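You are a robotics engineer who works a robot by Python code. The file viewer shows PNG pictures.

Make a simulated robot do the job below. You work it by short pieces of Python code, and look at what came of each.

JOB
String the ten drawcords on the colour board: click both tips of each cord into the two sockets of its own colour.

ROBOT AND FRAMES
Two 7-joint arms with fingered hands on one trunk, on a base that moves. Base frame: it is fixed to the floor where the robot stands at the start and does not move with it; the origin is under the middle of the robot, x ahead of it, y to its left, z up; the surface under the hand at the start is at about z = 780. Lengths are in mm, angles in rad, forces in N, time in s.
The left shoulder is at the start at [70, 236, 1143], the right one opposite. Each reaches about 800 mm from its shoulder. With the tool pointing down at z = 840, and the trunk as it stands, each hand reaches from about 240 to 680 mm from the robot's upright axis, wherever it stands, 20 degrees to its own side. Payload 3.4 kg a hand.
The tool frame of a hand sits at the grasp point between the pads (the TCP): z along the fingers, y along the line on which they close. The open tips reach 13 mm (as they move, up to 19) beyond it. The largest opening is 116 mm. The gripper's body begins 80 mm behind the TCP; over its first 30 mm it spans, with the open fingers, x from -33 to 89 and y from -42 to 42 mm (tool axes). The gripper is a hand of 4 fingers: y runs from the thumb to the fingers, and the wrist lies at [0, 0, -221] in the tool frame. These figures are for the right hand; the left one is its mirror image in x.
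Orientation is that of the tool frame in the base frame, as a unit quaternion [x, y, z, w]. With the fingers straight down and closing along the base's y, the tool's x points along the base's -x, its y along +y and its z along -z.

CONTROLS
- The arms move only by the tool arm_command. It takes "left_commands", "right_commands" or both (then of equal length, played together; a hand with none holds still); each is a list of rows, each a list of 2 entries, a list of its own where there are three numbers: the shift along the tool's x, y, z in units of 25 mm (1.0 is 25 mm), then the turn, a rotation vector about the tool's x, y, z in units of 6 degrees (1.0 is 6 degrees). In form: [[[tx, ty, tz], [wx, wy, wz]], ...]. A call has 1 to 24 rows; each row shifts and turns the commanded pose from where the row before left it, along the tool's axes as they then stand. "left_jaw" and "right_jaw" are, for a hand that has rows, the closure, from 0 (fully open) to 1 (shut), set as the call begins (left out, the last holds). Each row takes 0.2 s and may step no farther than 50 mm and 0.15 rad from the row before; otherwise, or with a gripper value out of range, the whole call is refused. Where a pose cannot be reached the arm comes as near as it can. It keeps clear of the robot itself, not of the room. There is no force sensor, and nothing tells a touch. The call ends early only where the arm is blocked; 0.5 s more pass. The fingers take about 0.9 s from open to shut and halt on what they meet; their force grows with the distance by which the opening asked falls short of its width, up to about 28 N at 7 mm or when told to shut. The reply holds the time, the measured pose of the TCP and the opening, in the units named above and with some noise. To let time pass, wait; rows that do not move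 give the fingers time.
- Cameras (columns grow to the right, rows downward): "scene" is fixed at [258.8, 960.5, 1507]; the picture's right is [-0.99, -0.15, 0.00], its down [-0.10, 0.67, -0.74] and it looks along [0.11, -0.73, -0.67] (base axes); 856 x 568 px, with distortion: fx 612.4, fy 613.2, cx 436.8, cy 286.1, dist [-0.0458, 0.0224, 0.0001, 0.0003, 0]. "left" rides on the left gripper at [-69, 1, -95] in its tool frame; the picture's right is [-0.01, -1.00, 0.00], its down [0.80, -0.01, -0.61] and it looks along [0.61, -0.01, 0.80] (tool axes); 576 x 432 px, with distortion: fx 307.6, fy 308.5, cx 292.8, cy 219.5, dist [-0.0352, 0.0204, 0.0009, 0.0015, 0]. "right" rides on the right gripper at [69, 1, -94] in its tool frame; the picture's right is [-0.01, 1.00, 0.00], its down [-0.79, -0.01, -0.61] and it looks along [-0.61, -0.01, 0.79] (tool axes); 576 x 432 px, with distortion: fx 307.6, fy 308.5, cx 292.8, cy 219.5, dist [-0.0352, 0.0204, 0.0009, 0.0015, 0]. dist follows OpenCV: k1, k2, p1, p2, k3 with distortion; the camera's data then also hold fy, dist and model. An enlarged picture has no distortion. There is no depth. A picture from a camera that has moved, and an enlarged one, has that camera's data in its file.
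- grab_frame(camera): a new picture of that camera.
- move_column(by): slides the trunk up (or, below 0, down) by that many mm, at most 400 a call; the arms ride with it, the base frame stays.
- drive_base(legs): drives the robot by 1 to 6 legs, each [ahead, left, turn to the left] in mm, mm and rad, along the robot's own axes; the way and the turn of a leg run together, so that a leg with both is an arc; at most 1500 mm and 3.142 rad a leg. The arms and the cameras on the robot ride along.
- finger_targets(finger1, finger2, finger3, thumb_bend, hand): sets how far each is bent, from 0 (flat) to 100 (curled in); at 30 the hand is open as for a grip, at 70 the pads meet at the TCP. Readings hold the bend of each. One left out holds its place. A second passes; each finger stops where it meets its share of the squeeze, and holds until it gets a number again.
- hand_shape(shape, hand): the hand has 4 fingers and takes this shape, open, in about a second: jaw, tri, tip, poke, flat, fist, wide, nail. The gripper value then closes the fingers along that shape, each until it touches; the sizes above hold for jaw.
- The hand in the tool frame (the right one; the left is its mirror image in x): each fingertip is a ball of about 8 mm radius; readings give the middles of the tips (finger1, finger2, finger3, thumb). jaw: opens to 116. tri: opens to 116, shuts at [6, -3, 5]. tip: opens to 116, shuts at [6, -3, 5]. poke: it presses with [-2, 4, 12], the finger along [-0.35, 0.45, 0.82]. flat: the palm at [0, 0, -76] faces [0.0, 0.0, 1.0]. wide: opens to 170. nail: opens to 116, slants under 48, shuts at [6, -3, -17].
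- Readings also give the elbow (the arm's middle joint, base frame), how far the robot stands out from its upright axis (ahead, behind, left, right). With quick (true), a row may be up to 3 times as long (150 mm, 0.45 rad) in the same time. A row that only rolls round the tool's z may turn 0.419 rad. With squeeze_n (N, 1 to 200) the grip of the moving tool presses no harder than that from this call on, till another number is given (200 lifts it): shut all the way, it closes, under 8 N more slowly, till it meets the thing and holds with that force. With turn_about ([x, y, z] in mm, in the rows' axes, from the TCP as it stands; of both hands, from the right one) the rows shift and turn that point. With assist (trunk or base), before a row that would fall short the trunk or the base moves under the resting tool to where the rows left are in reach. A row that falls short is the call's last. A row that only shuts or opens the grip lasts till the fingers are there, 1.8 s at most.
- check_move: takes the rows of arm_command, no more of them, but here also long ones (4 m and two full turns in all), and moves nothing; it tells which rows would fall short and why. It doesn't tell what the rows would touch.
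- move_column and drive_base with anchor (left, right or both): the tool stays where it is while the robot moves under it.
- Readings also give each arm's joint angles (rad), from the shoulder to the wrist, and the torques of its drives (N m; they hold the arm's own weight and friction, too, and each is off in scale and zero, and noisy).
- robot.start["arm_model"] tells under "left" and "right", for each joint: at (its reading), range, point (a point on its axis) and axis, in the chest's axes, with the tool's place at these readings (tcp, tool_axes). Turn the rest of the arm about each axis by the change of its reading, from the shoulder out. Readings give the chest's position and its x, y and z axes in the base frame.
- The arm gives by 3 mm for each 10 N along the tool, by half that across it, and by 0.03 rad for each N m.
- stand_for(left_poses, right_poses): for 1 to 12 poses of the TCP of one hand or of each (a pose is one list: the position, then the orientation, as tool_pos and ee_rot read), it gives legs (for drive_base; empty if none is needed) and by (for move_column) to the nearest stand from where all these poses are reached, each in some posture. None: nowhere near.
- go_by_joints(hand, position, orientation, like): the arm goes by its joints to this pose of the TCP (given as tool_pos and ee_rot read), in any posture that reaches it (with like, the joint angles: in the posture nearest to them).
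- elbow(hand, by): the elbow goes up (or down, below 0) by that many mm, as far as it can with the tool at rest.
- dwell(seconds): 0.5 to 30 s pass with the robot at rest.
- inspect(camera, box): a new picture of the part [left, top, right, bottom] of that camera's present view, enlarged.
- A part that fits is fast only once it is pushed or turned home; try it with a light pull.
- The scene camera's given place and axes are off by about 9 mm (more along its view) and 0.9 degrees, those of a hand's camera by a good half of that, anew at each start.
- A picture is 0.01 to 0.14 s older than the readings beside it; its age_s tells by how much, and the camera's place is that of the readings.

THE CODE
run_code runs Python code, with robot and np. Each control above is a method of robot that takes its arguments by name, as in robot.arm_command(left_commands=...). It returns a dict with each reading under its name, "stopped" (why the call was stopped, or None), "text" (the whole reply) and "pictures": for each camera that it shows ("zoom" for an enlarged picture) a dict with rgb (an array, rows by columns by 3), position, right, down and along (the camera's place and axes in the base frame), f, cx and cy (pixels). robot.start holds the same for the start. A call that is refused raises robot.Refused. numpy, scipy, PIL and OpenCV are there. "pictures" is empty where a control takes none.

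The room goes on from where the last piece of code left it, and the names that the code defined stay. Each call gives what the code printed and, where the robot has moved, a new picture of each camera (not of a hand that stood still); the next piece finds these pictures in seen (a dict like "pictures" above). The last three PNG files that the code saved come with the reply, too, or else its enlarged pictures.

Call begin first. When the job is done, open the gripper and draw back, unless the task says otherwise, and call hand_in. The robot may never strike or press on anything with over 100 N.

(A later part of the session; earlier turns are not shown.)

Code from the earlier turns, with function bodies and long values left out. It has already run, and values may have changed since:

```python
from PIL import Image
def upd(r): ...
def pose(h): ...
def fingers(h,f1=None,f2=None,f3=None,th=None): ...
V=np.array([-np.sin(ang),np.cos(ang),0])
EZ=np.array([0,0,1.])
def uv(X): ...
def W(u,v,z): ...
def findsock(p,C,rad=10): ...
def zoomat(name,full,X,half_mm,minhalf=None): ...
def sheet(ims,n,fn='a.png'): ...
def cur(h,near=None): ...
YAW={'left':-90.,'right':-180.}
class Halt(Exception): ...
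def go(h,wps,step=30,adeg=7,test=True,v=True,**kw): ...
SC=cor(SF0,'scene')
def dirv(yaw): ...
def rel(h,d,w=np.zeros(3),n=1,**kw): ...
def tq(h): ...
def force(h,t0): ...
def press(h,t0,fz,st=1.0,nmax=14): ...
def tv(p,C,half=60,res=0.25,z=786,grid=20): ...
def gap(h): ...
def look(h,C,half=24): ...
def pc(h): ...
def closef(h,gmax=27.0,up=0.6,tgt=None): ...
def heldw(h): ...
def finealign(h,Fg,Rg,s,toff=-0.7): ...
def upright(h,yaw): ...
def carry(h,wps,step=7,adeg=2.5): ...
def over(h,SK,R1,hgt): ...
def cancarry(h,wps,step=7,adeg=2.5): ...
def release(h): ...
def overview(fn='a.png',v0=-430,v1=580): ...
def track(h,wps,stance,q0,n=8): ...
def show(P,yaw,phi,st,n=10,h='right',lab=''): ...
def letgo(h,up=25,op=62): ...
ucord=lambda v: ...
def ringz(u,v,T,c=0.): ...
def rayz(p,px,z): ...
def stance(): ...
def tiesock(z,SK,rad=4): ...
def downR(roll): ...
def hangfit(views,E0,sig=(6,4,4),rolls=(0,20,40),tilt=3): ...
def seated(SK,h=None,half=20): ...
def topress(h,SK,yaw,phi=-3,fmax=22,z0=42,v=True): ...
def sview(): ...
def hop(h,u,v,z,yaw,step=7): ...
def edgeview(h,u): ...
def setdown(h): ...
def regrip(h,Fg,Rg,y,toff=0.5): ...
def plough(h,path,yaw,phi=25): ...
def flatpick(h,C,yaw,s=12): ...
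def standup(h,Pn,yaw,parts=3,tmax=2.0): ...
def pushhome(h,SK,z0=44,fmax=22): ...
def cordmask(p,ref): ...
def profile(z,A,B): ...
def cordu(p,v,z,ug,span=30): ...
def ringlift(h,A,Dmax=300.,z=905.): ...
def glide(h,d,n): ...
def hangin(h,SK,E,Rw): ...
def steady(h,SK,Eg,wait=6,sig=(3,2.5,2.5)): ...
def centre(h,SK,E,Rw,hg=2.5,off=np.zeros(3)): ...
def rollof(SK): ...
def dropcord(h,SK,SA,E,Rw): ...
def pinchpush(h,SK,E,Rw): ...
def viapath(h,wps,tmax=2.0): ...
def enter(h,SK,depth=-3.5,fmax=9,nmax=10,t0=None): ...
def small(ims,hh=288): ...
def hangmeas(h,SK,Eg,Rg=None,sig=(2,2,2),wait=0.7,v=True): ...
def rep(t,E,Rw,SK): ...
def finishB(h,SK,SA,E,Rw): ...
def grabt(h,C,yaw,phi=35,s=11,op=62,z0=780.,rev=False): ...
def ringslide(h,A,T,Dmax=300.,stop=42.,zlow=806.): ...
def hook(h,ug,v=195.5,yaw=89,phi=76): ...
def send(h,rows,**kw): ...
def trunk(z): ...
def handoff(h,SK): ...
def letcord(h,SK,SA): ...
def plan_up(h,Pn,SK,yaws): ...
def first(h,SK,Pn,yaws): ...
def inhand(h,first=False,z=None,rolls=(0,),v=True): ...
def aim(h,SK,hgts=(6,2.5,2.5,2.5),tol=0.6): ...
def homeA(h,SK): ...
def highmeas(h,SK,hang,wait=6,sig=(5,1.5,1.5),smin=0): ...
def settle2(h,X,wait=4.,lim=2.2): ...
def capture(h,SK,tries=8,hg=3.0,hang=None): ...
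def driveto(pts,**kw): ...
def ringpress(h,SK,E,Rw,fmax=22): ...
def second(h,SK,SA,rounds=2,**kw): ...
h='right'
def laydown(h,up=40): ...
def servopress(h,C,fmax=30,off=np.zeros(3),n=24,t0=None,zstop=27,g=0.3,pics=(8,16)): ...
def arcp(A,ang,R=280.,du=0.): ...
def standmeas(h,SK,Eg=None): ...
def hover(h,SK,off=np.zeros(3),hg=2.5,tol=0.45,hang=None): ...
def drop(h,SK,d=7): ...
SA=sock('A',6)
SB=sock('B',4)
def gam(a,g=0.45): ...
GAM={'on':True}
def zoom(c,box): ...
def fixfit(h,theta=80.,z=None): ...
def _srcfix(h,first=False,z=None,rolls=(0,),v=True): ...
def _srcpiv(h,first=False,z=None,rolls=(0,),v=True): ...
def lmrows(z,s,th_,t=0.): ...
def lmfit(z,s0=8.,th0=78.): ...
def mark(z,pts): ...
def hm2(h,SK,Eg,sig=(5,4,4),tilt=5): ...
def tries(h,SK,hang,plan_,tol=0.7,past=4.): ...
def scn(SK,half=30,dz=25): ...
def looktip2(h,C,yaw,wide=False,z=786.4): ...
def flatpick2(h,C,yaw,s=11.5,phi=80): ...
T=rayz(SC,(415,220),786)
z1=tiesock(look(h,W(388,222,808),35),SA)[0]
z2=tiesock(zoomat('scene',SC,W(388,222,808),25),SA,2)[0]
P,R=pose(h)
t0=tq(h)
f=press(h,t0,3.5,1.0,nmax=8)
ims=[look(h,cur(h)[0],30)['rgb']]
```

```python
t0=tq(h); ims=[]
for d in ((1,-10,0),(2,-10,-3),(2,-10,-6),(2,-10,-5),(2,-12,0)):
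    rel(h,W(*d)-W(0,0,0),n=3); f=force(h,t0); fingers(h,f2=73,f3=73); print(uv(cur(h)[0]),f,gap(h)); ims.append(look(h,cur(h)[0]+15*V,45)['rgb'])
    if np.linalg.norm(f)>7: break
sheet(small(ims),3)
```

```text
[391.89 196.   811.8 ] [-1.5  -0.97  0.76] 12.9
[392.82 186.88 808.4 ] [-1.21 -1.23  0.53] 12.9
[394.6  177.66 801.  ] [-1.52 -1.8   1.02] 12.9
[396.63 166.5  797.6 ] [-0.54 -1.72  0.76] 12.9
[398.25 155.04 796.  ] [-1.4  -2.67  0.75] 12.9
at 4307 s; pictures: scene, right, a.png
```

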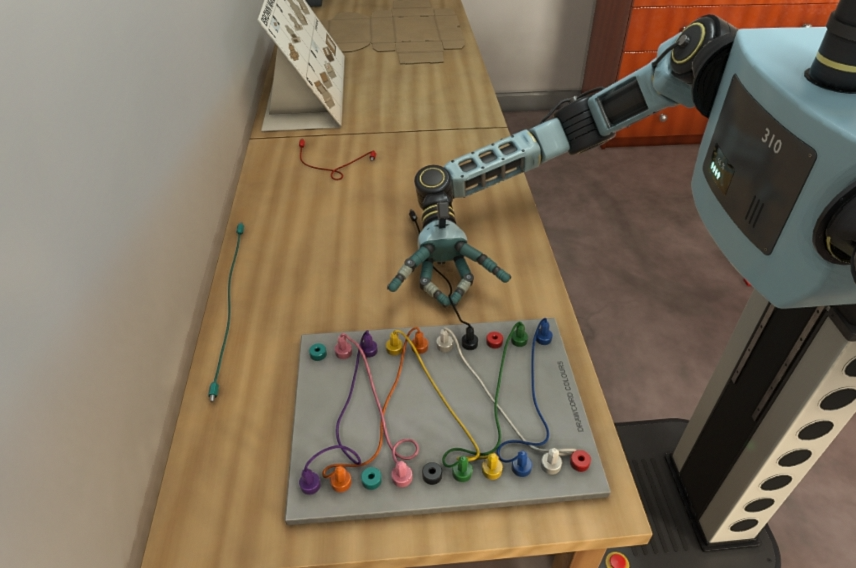

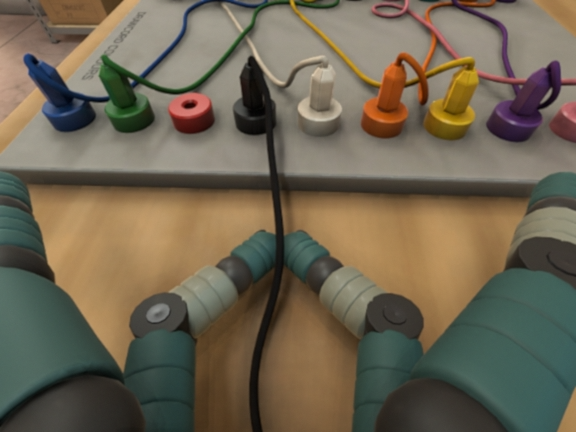

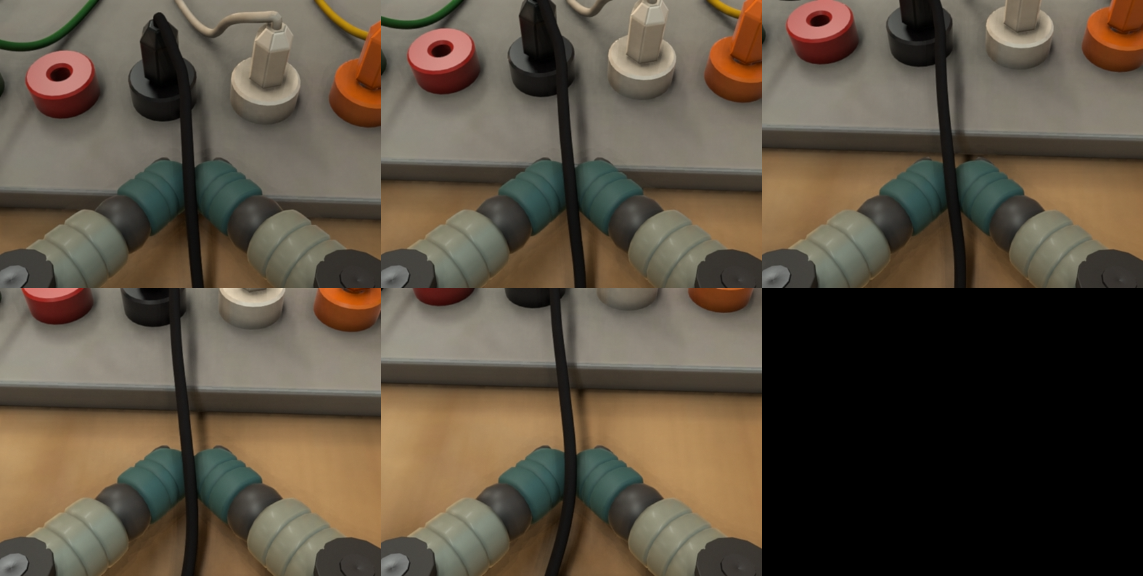

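```python
rel(h,6*EZ)
ims=ringslide(h,SA,T)
i3=ringlift(h,SA)
sheet(ims+[i3],3)
```

```text
gaps 12.9 12.9 L 341
right pinch [431.87 -35.14 903.45] err [-0.03  1.52 -1.55] yaw 100.9 phi 15.0 q [ 1.06  0.99 -0.94  1.56  1.54 -1.68  0.3 ] elb [ 156. -184. 1080.]
at 4320 s; pictures: scene, right, a.png
```

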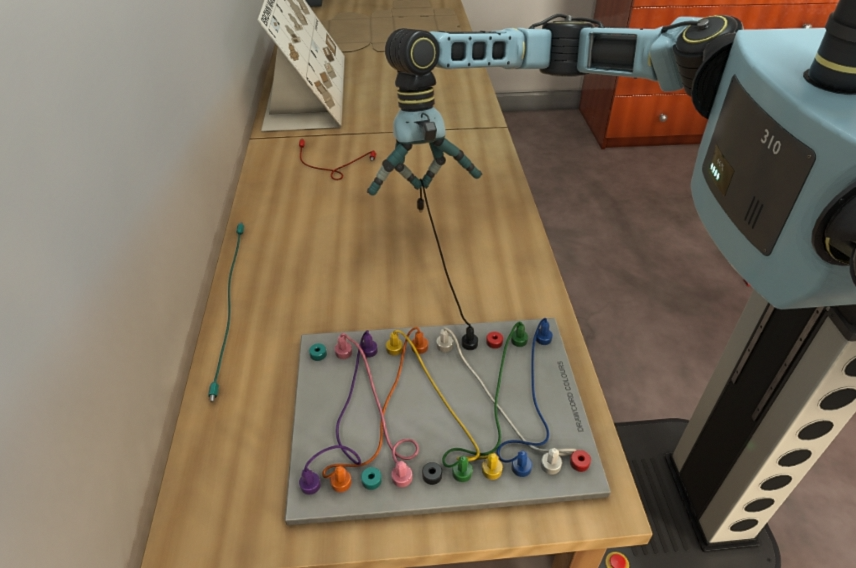

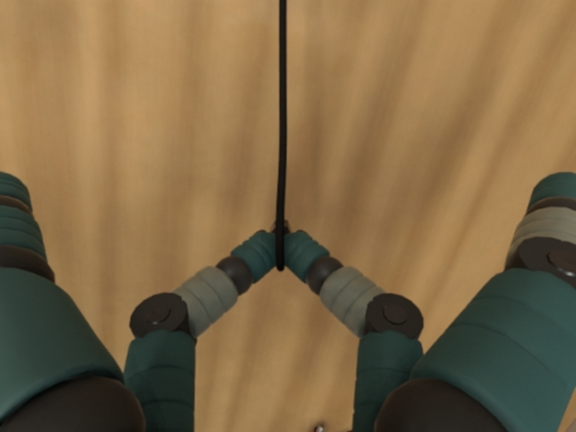

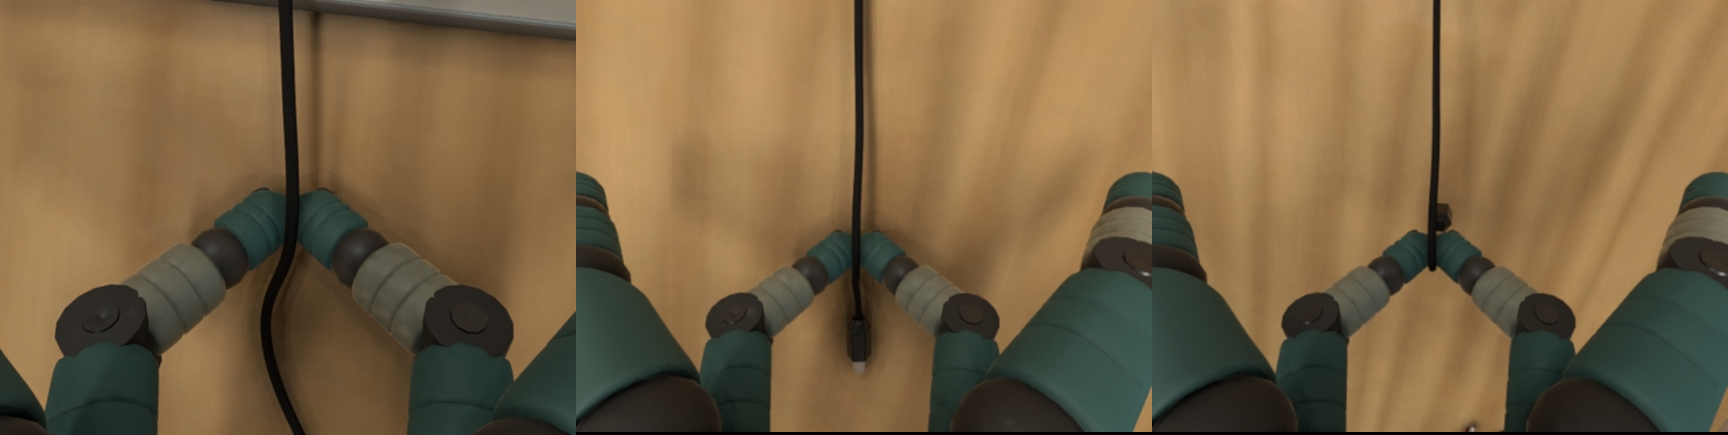

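```python
trunk(1290)
go(h,[(arcp(SA,30,284,45),102,10),(arcp(SA,50,280,30),106,4),(arcp(SA,70,278,15),110,0),(arcp(SA,90,278,5),114,0)],step=11)
driveto([(-66,448)],anchor='right')
go(h,[(arcp(SA,110,276,10),118,0),(arcp(SA,130,272,25),120,0),(arcp(SA,148,262,50),122,0),(SB+8*dirv(122)+108*EZ,122,0)],step=10)
trunk(1180)
upd(robot.dwell(seconds=3))
GAM['on']=True
E,Rw,im=hm2(h,SB,cur(h)[0]-8*dirv(122)-74*EZ,tilt=1.5); Image.fromarray(im).save('a.png')
```

```text
chest z 1290
right pinch [ 381.81  248.75 1112.65] err [-0.1   1.    2.66] yaw 113.9 phi -0.2 q [ 1.48  0.28 -1.33  1.62  1.49 -1.79  0.9 ] elb [ 269.  -18. 1274.]
 base -65 448 -0 pinch [ 381.29  248.37 1112.72] q [ 1.41  0.87 -1.24  1.94  1.54 -1.8   0.64]
right pinch [448.61 474.81 915.29] err [-0.59  0.43  1.3 ] yaw 122.2 phi 0.3 q [ 1.2  -0.02 -1.5   0.99  1.22 -1.43  0.46] elb [ 258.  247. 1195.]
 chest z 1180
 pin [-1.9 -0.1 35.2] axis [ 0.   -0.04 -1.  ] hang [  3.3  -6.8 -74.7] sc 4.85 [ 1.54 -1.01] [0.02 0.08]
at 4353 s; pictures: scene, right, left, a.png
```

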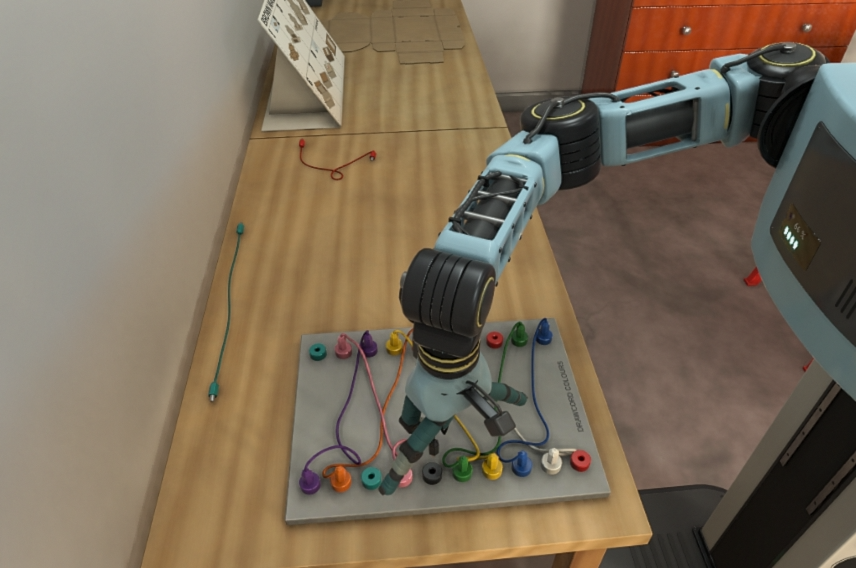

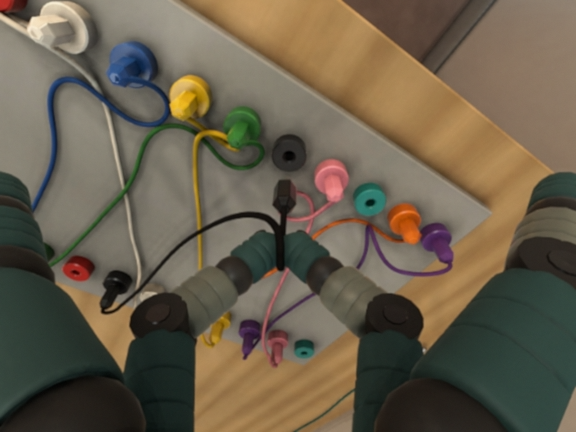

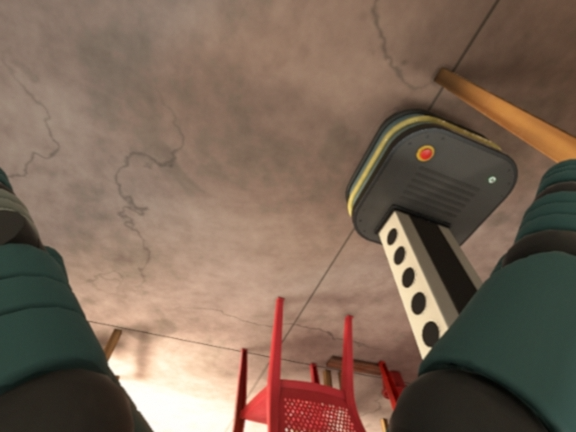

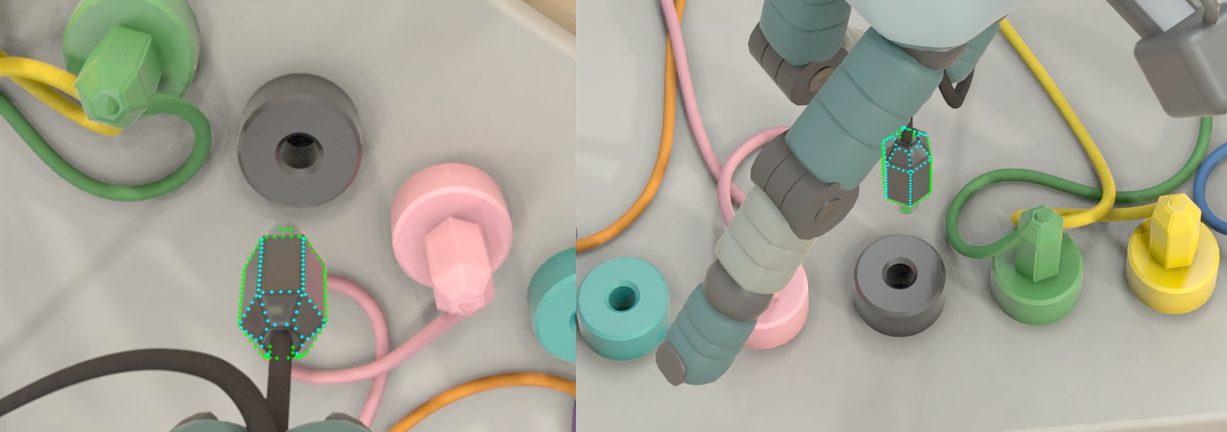

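```python
hang=E-cur(h)[0]
E,Rw,hang=tries(h,SB,hang,[(1,(0,0)),(1,(0.5,0)),(1,(0,-0.5)),(2,(0,0)),(1,(1.5,0))],past=8)
```

```text
hover [0.4 0.  2.4]
  pin [0.5 0.1 0.2] axis [-0.3  0.1] sc 3.87
 try n 1 IN gap 12.9
at 4365 s; pictures: scene, right, a.png
```

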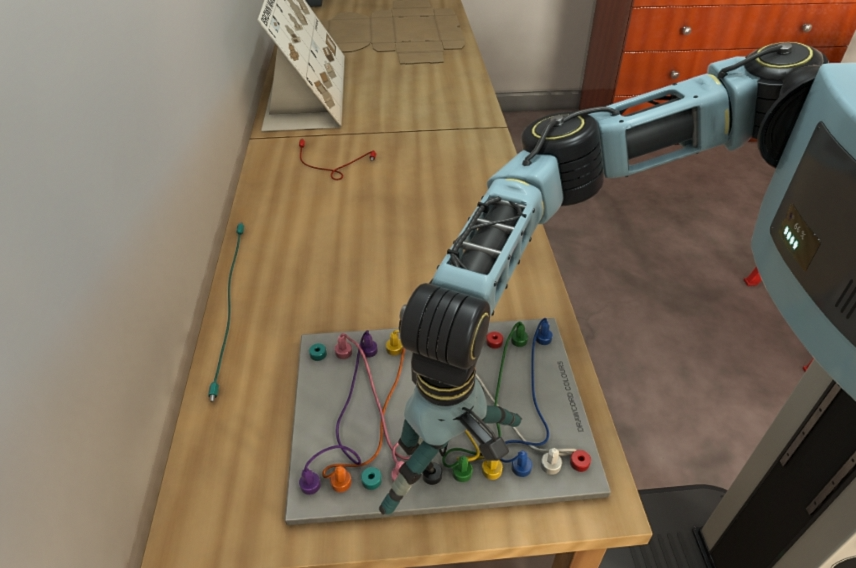

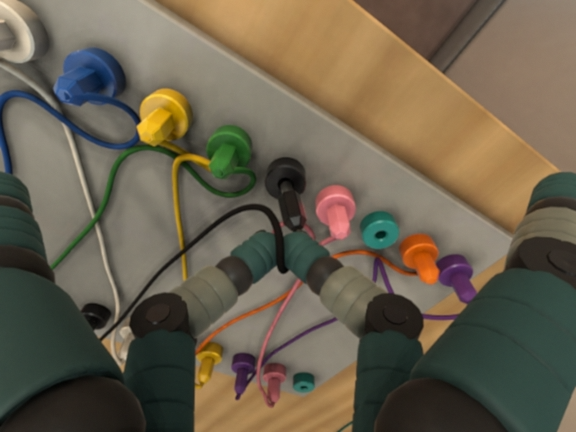

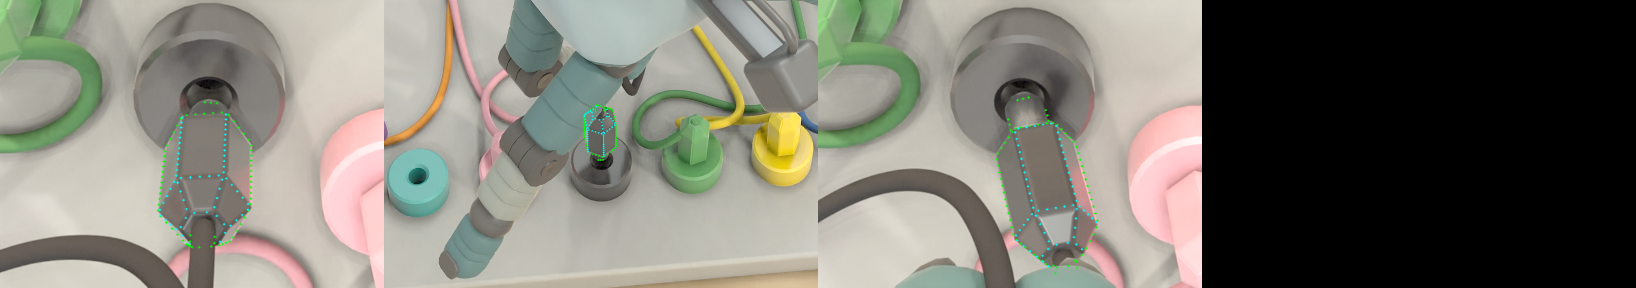

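```python
def erect(h,SK,hang,rounds=3,drop=9.):
    ims=[]
    for r in range(rounds):
        up=-hang[2]-2.5-(cur(h)[0][2]-SK[2])
        if up>1: upd(robot.move_column(by=float(up)))
        for k in range(6):
            upd(robot.dwell(seconds=0.5)); E,Rw,sc,im=standmeas(h,SK)
            if Rw[2,0]<-0.9965 or E[2]-SK[2]>0.5: break
            upd(robot.move_column(by=1.0))
        ims.append(im)
        if np.linalg.norm((E-SK)[:2])>1.6: sheet(ims[-4:],4); return None
        rel(h,-drop*EZ,n=1); upd(robot.dwell(seconds=0.5)); E,Rw,sc,im=standmeas(h,SK); ims.append(im)
        sheet(ims[-4:],4)
        if np.linalg.norm((E-SK)[:2])>1.6 or sc<3.3: return None
        if Rw[2,0]<-0.993: return E,Rw
    return None
print(erect(h,SB,hang) is not None)
```

```text
pin [-0.1  0.2 -0.8] axis [-0.16  0.08] sc 4.62
  pin [-0.3  0.6 -0.1] axis [-0.1   0.06] sc 4.77
  pin [ 0.4 -1.6 -1. ] axis [-0.03  0.01] sc 4.19
False
at 4369 s; pictures: scene, right, left, a.png
```

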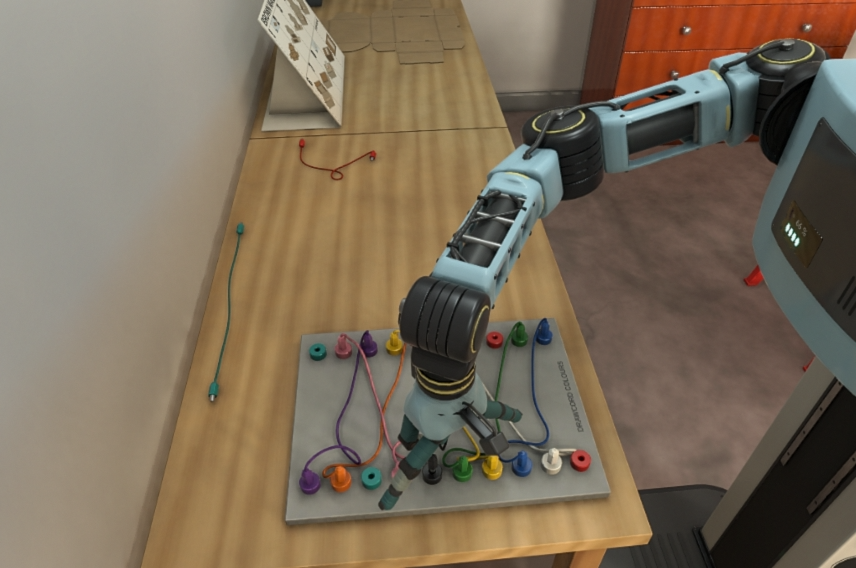

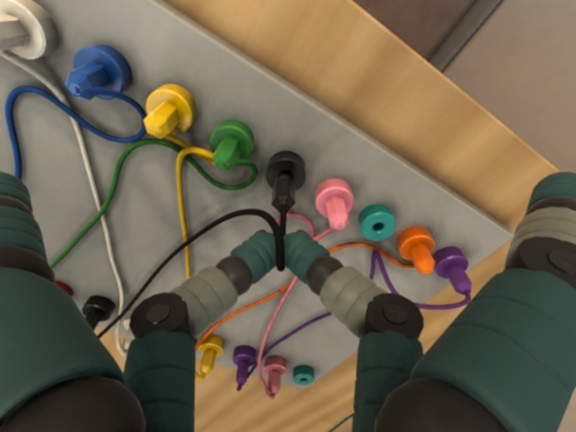

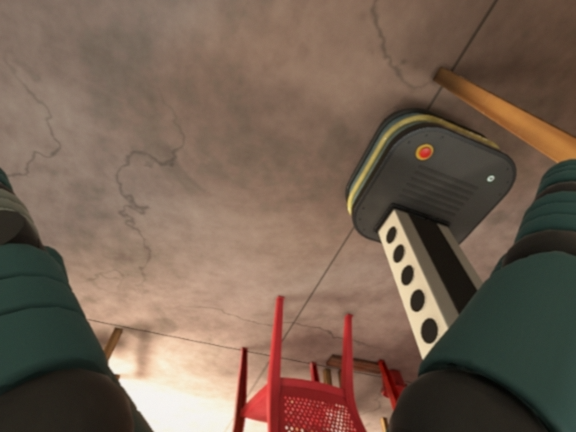

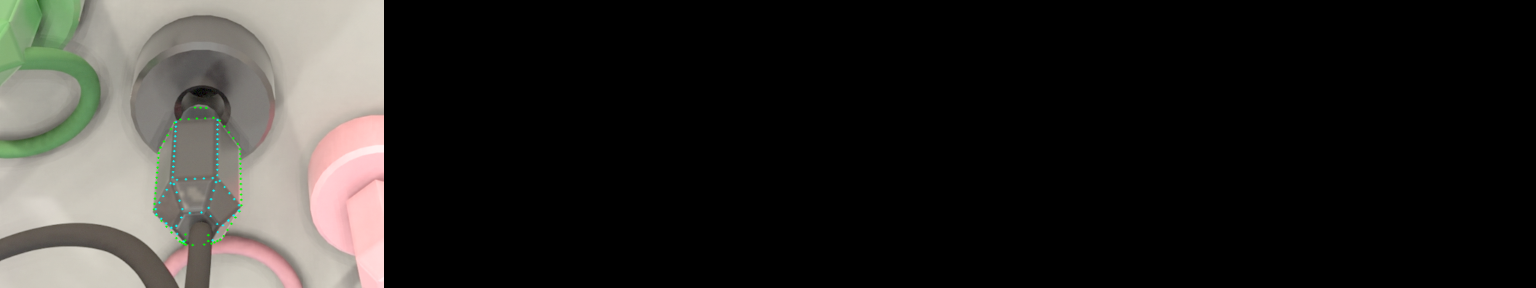

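```python
rel(h,-9*EZ,n=1); upd(robot.dwell(seconds=0.5)); E,Rw,sc,im=standmeas(h,SB); sheet([im,scn(SB)],2); print(uv(cur(h)[0]-SB))
```

```text
pin [-0.1 10.1 -0.1] axis [0.03 0.03] sc 3.03
[-2.24  6.04 66.  ]
at 4373 s; pictures: scene, right, a.png
```

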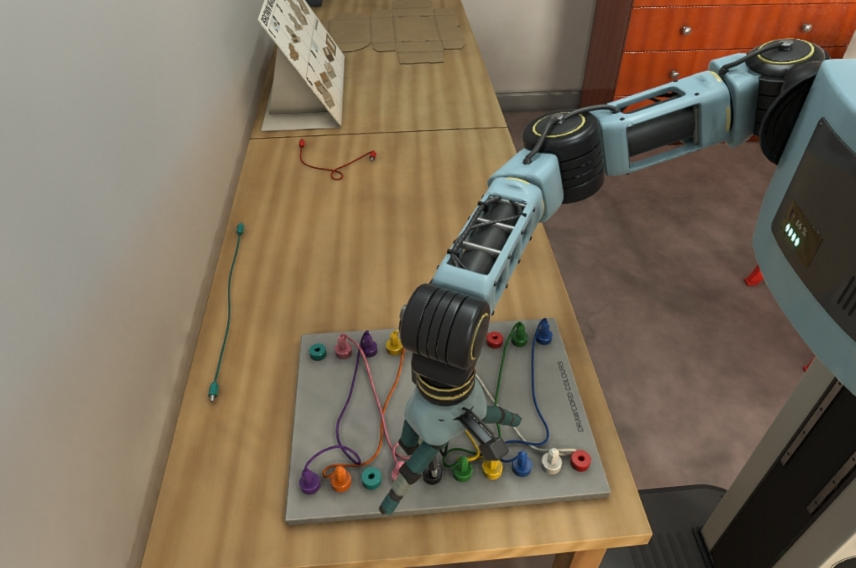

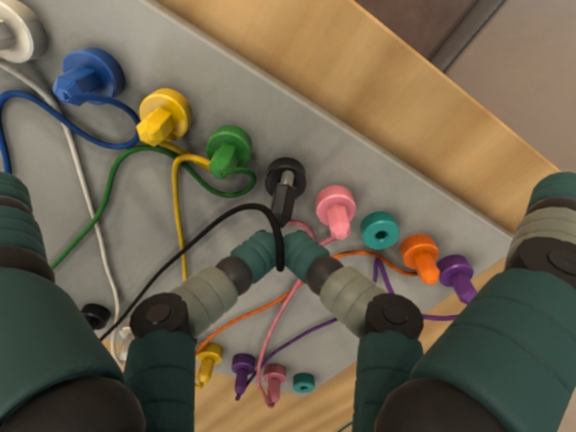

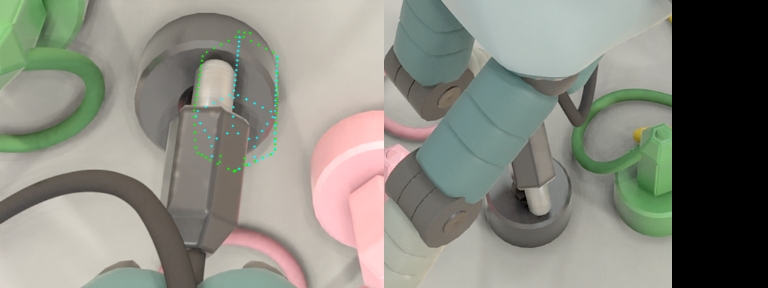

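```python
def erect(h,SK,hang,rounds=2,drop=9.):
    ims=[]
    for r in range(rounds):
        up=-hang[2]-3.0-(cur(h)[0][2]-SK[2])
        if up>1: upd(robot.move_column(by=float(up)))
        for k in range(6):
            upd(robot.dwell(seconds=0.5)); E,Rw,sc,im=standmeas(h,SK)
            if Rw[2,0]<-0.992 or E[2]-SK[2]>0.5: break
            upd(robot.move_column(by=0.9))
        if np.linalg.norm((E-SK)[:2])>2: return None
        rel(h,-drop*EZ,n=1); upd(robot.dwell(seconds=0.5)); E,Rw,sc,im2=standmeas(h,SK); sheet([im,im2],2)
        if np.linalg.norm((E-SK)[:2])>1.6 or sc<3.3: return None
        if Rw[2,0]<-0.993: return E,Rw
    return None
def standin(h,SK,hang,plans,past=7):
    for p in plans:
        try: E,Rw,hang=tries(h,SK,hang,[p],past=past,tol=0.8)
        except Halt as e:
            if 'not captured' in str(e) or 'not steady' in str(e): continue
            raise
        if Rw[2,0]<-0.993: return E,Rw,hang
        r=erect(h,SK,hang)
        if r is not None: return r[0],r[1],hang
    raise Halt('not standing')
import time; tt=time.time()
E,Rw,hang=standin(h,SB,hang,[(8,(1.5,0)),(1,(0,0)),(8,(0,0)),(3,(1,0)),(8,(1.5,0)),(1,(0,0.5))])
print(time.time()-tt)
```

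```text
hover [2.2 2.4 2.3]
  hover [1.1 0.9 1.9]
  hover [ 2.1 -0.3  2.3]
  pin [-3.6  2.3  0.7] axis [0.11 0.13] sc 2.93
 try n 8 out gap 12.9
  hover [1.6 0.2 3. ]
  hover [0.6 0.5 3.3]
  hover [-0.5 -0.2  3.5]
  pin [2.7 7.6 1.5] axis [0.18 0.27] sc 3.20
 try n 1 out gap 12.9
  hover [1.7 1.8 2.2]
  hover [1.9 1.5 2.6]
  hover [ 1.2 -0.1  2.6]
  pin [-0.3  0.9  0.1] axis [-0.06  0.05] sc 4.28
 try n 8 IN gap 12.9
423.51183700561523
at 4512 s; pictures: scene, right, a.png
```

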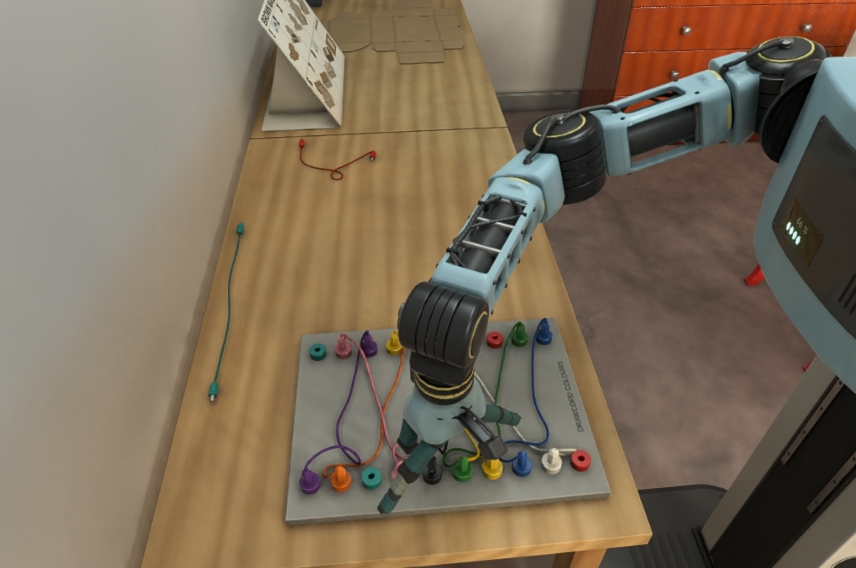

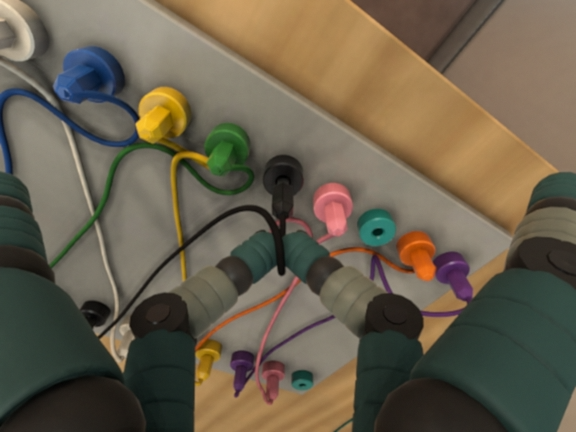

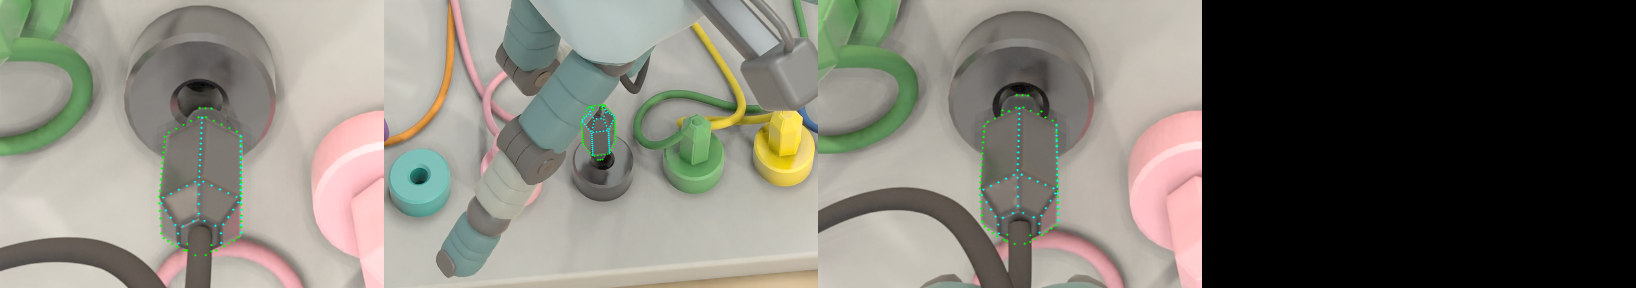

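```python
def approachtail(h,SK,E,Rw):
    fingers(h,f2=74,f3=74); a=dirv(YAW[h]); ims=[]
    tl=(-34*Rw[:,0])*np.array([0.6,0.6,0])
    z=look(h,SK+14*EZ,28); C,sc=findsock(z,SK,4)
    for zz,aa in ((58,8),(52,7),(48,5),(45,2.5)):
        P,R=pose(h); glide(h,C+tl+aa*a+zz*EZ-(P+R@pc(h)),5); z=look(h,SK+14*EZ,28); ims.append(z['rgb'])
        C2,sc=findsock(z,SK,4)
        if np.linalg.norm(C2-C)<2: C=(C+C2)/2
    sheet(small(ims),4); P,R=pose(h); print(uv(C-SK),uv(P+R@pc(h)-C),uv(tl))
    return C,tl
def finalpress(h,SK,C,tl):
    a=dirv(YAW[h]); P,R=pose(h)
    glide(h,C+tl+44*EZ+0.3*a-(P+R@pc(h)),5); t0=tq(h); log=[]; ims=[look(h,SK+14*EZ,28)['rgb']]
    for k in range(26):
        rel(h,-(1.6 if not log or log[-1][1]<14 else 1.3)*EZ-(0.25*tl if 2<=k<6 else 0)); f=force(h,t0); P,R=pose(h); log.append(((P+R@pc(h))[2]-SK[2],-f[2],gap(h)))
        if len(ims)==1 and log[-1][0]<39 or len(ims)==2 and log[-1][0]<35: ims.append(look(h,SK+14*EZ,28)['rgb'])
        if -f[2]>22 or log[-1][0]<27 or (log[-1][0]<33 and max(l[1] for l in log)<3): break
    ims.append(look(h,SK+14*EZ,28)['rgb'])
    print(' press',' '.join('%.1f/%.0f'%l[:2] for l in log),'gap %.1f'%gap(h))
    rel(h,14*EZ,n=3); sheet(small(ims),4,'c.png'); return log
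C,tl=approachtail(h,SB,E,Rw)
```

```text
[1.04 0.71 0.  ] [ 0.25  1.71 46.34] [ 1.14 -1.01  0.  ]
at 4519 s; pictures: scene, right, a.png
```

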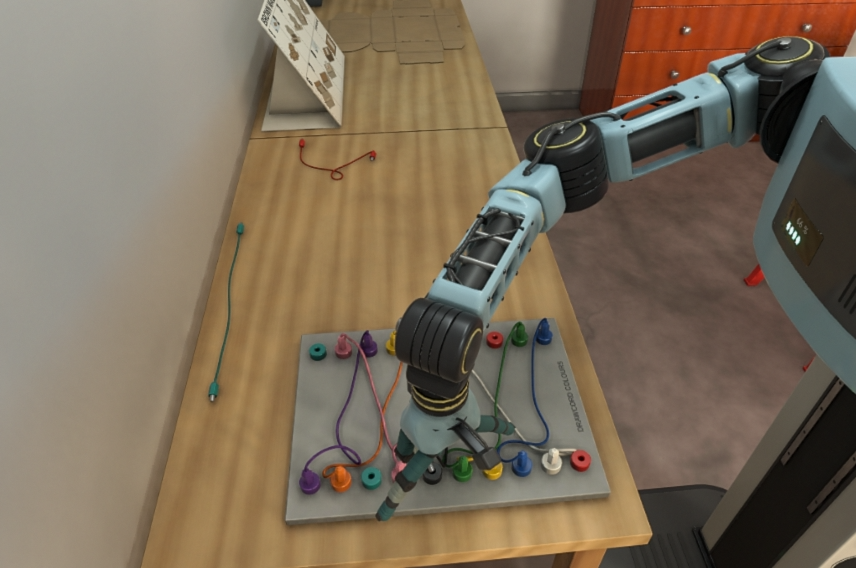

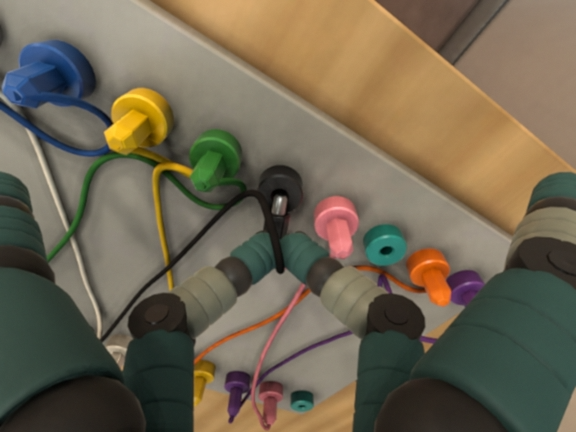

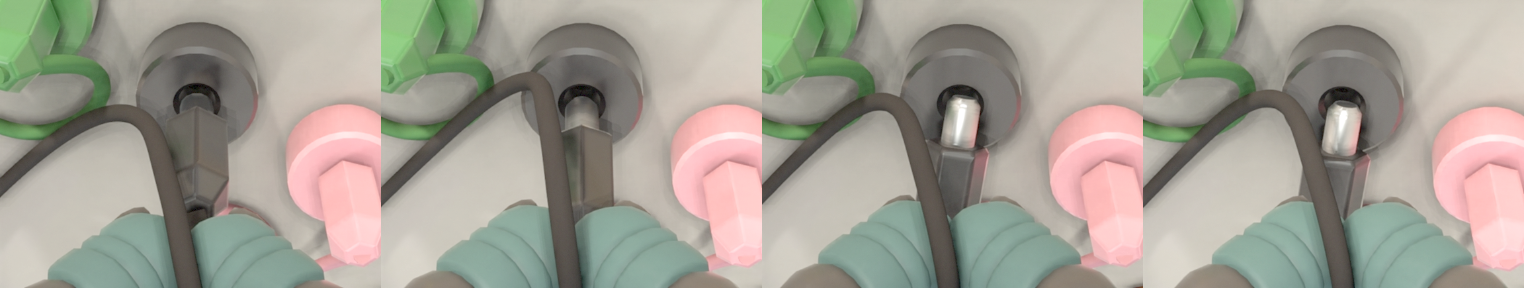

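```python
ims=[]; a=dirv(YAW[h])
for zz in (56,64,69):
    glide(h,C-hang*np.array([1,1,0])+1*a+zz*EZ-cur(h)[0],7); upd(robot.dwell(seconds=0.5)); ims.append(look(h,SB+14*EZ,28)['rgb'])
E,Rw,sc,im=standmeas(h,SB); sheet(small(ims)+[im],4); print(uv(hang))
```

```text
pin [-3.2 11.9  1.5] axis [-0.14  0.23] sc 3.85
[  3.    -7.07 -74.93]
at 4525 s; pictures: scene, right, a.png
```

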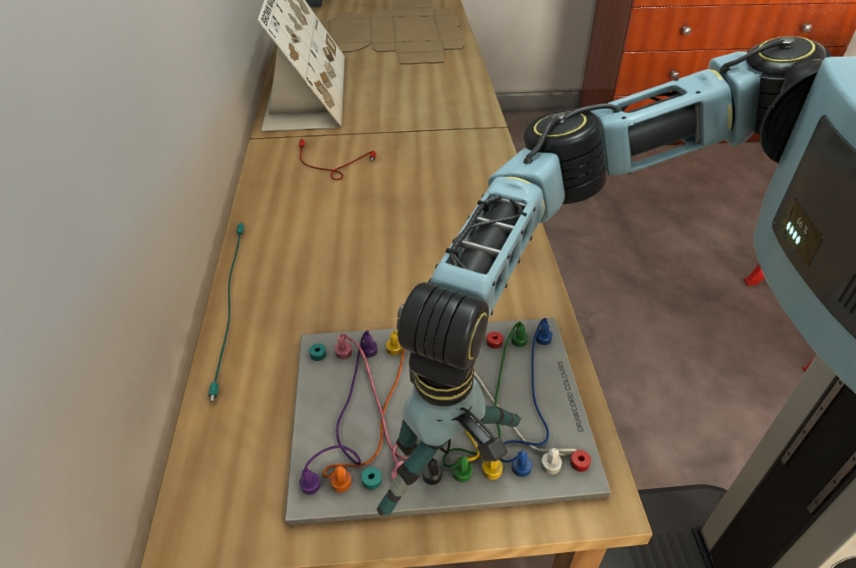

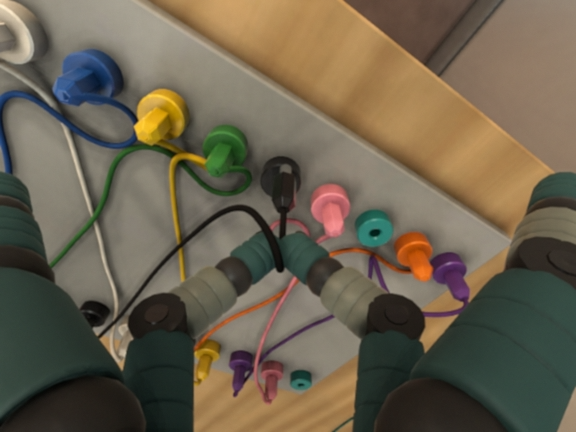

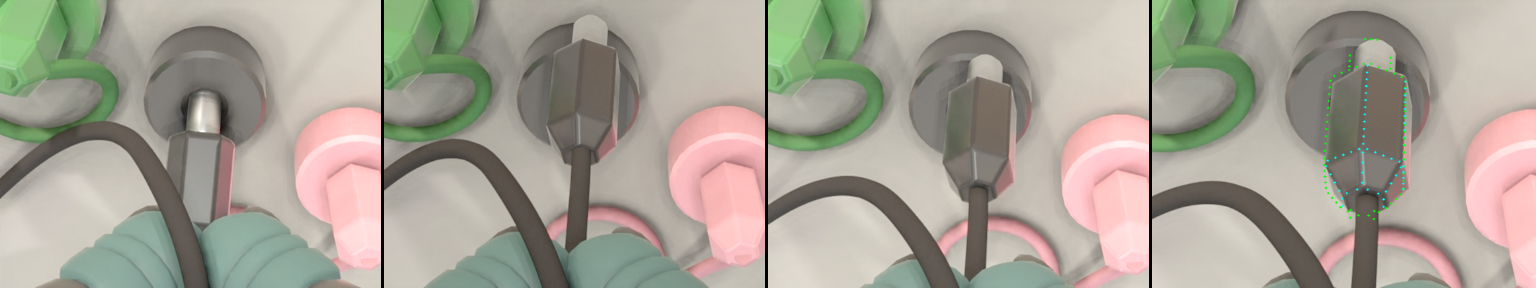

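```python
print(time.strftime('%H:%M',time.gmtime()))
glide(h,SB+8*dirv(122)+106*EZ-cur(h)[0],12); upd(robot.dwell(seconds=2))
second(h,SB,SA)
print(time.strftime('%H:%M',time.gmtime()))
```

```text
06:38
 hang [  4.94  -7.04 -70.33] sc 4.87
 try 0 off 2.0 n 8 still 0.6 IN sc 4.21
 stands [ 0.18 -0.22 -0.9 ] axis [-0.03 -0.02] roll 27 sc 4.21 t 4550.5
 press 42.8/0 42.8/0 39.6/-1 37.9/1 37.1/0 34.8/0 32.7/-2 31.5/0 gap 14.1
 hang [  5.15  -7.63 -77.48] sc 4.93
 try 0 off 2.0 n 8 still 1.2 IN sc 4.10
 stands [ 0.41  0.37 -0.36] axis [-0.04  0.  ] roll 57 sc 4.10 t 4594.4
 press 44.5/0 43.0/0 41.0/-0 39.2/-1 37.1/-1 36.6/0 33.6/-0 33.1/0 31.5/0 gap 14.1
Traceback (most recent call last):
  File "code297", line 3, in <module>
    second(h,SB,SA)
    ~~~~~~^^^^^^^^^
  File "code183", line 22, in second
    raise Halt('toppled')
Halt: toppled
at 4610 s; pictures: scene, right, a.png, c.png
```

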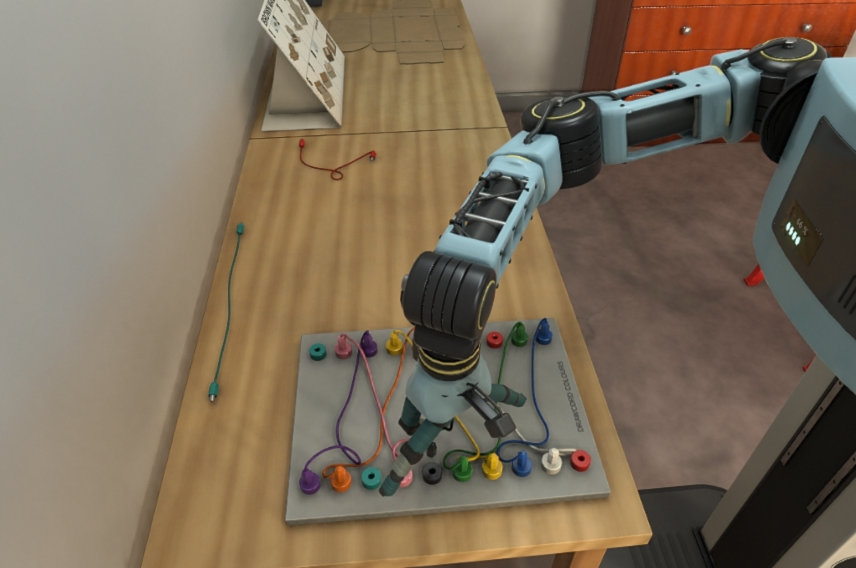

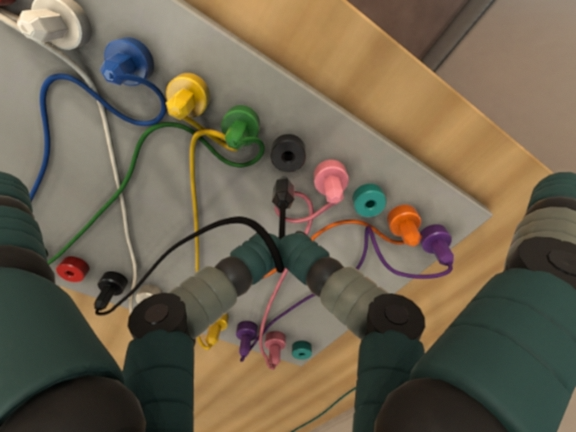

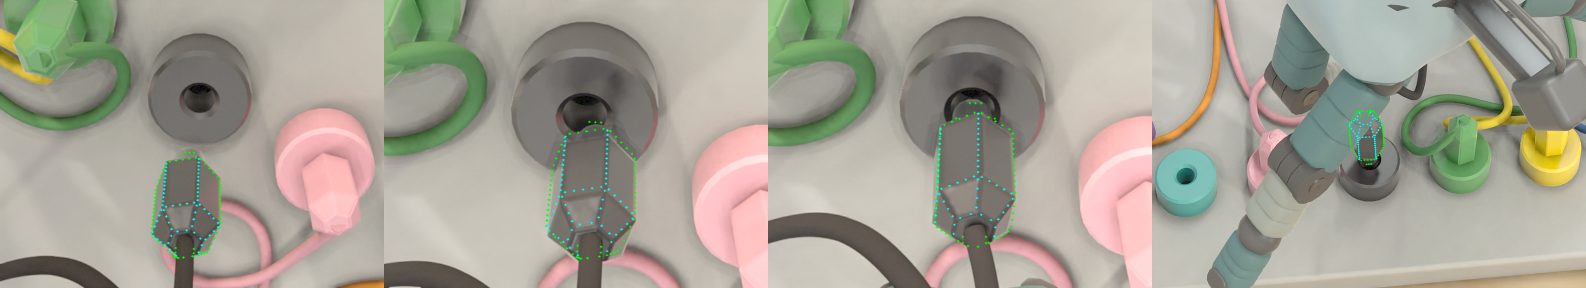

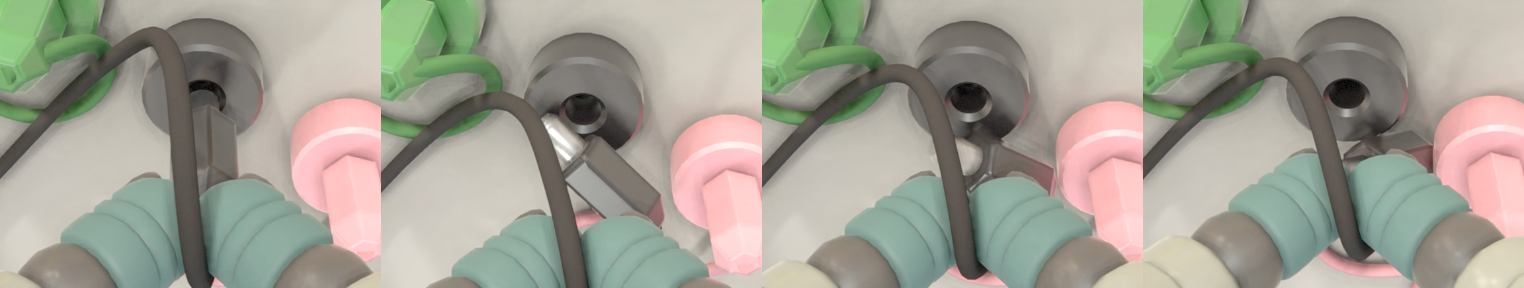

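```python
def slantpress(h,SK,E,Rw,path=((10,50),(8,46),(5.5,43.5))):
    fingers(h,f2=74,f3=74); a=dirv(YAW[h]); ims=[]
    z=look(h,SK+14*EZ,28); C,sc=findsock(z,SK,4)
    for i,(aa,zz) in enumerate(path):
        P,R=pose(h); glide(h,C+aa*a+zz*EZ-(P+R@pc(h)),12 if i==0 else 5); z=look(h,SK+14*EZ,28); ims.append(z['rgb'])
        C2,sc=findsock(z,SK,4)
        if np.linalg.norm(C2-C)<2: C=(C+C2)/2
    t0=tq(h); log=[]
    for k in range(26):
        rel(h,-(1.6 if not log or log[-1][1]<14 else 1.3)*EZ-(0.7*a if k<6 else 0)); f=force(h,t0); P,R=pose(h); log.append(((P+R@pc(h))[2]-SK[2],-f[2],(P+R@pc(h)-C)@a))
        if len(ims)==3 and log[-1][0]<40 or len(ims)==4 and log[-1][0]<36: ims.append(look(h,SK+14*EZ,28)['rgb'])
        if -f[2]>22 or log[-1][0]<27 or (log[-1][0]<35 and max(l[1] for l in log)<2.5): break
    ims.append(look(h,SK+14*EZ,28)['rgb'])
    print(' press',' '.join('%.1f/%.0f/%.0f'%l for l in log),'gap %.1f'%gap(h))
    rel(h,14*EZ,n=3); sheet(small(ims),3,'c.png'); return log
E,Rw=capture(h,SB); log=slantpress(h,SB,E,Rw)
```

```text
hang [  5.09  -7.63 -84.69] sc 5.09
 try 0 off 2.0 n 8 still 0.6 IN sc 4.51
 stands [-0.26  0.64 -0.48] axis [-0.05 -0.01] roll 32 sc 4.51 t 4631.8
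 press 42.6/1/5 41.0/0/4 38.6/0/5 36.8/1/2 35.7/-1/2 33.2/0/1 gap 14.1
at 4643 s; pictures: scene, right, a.png, c.png
```

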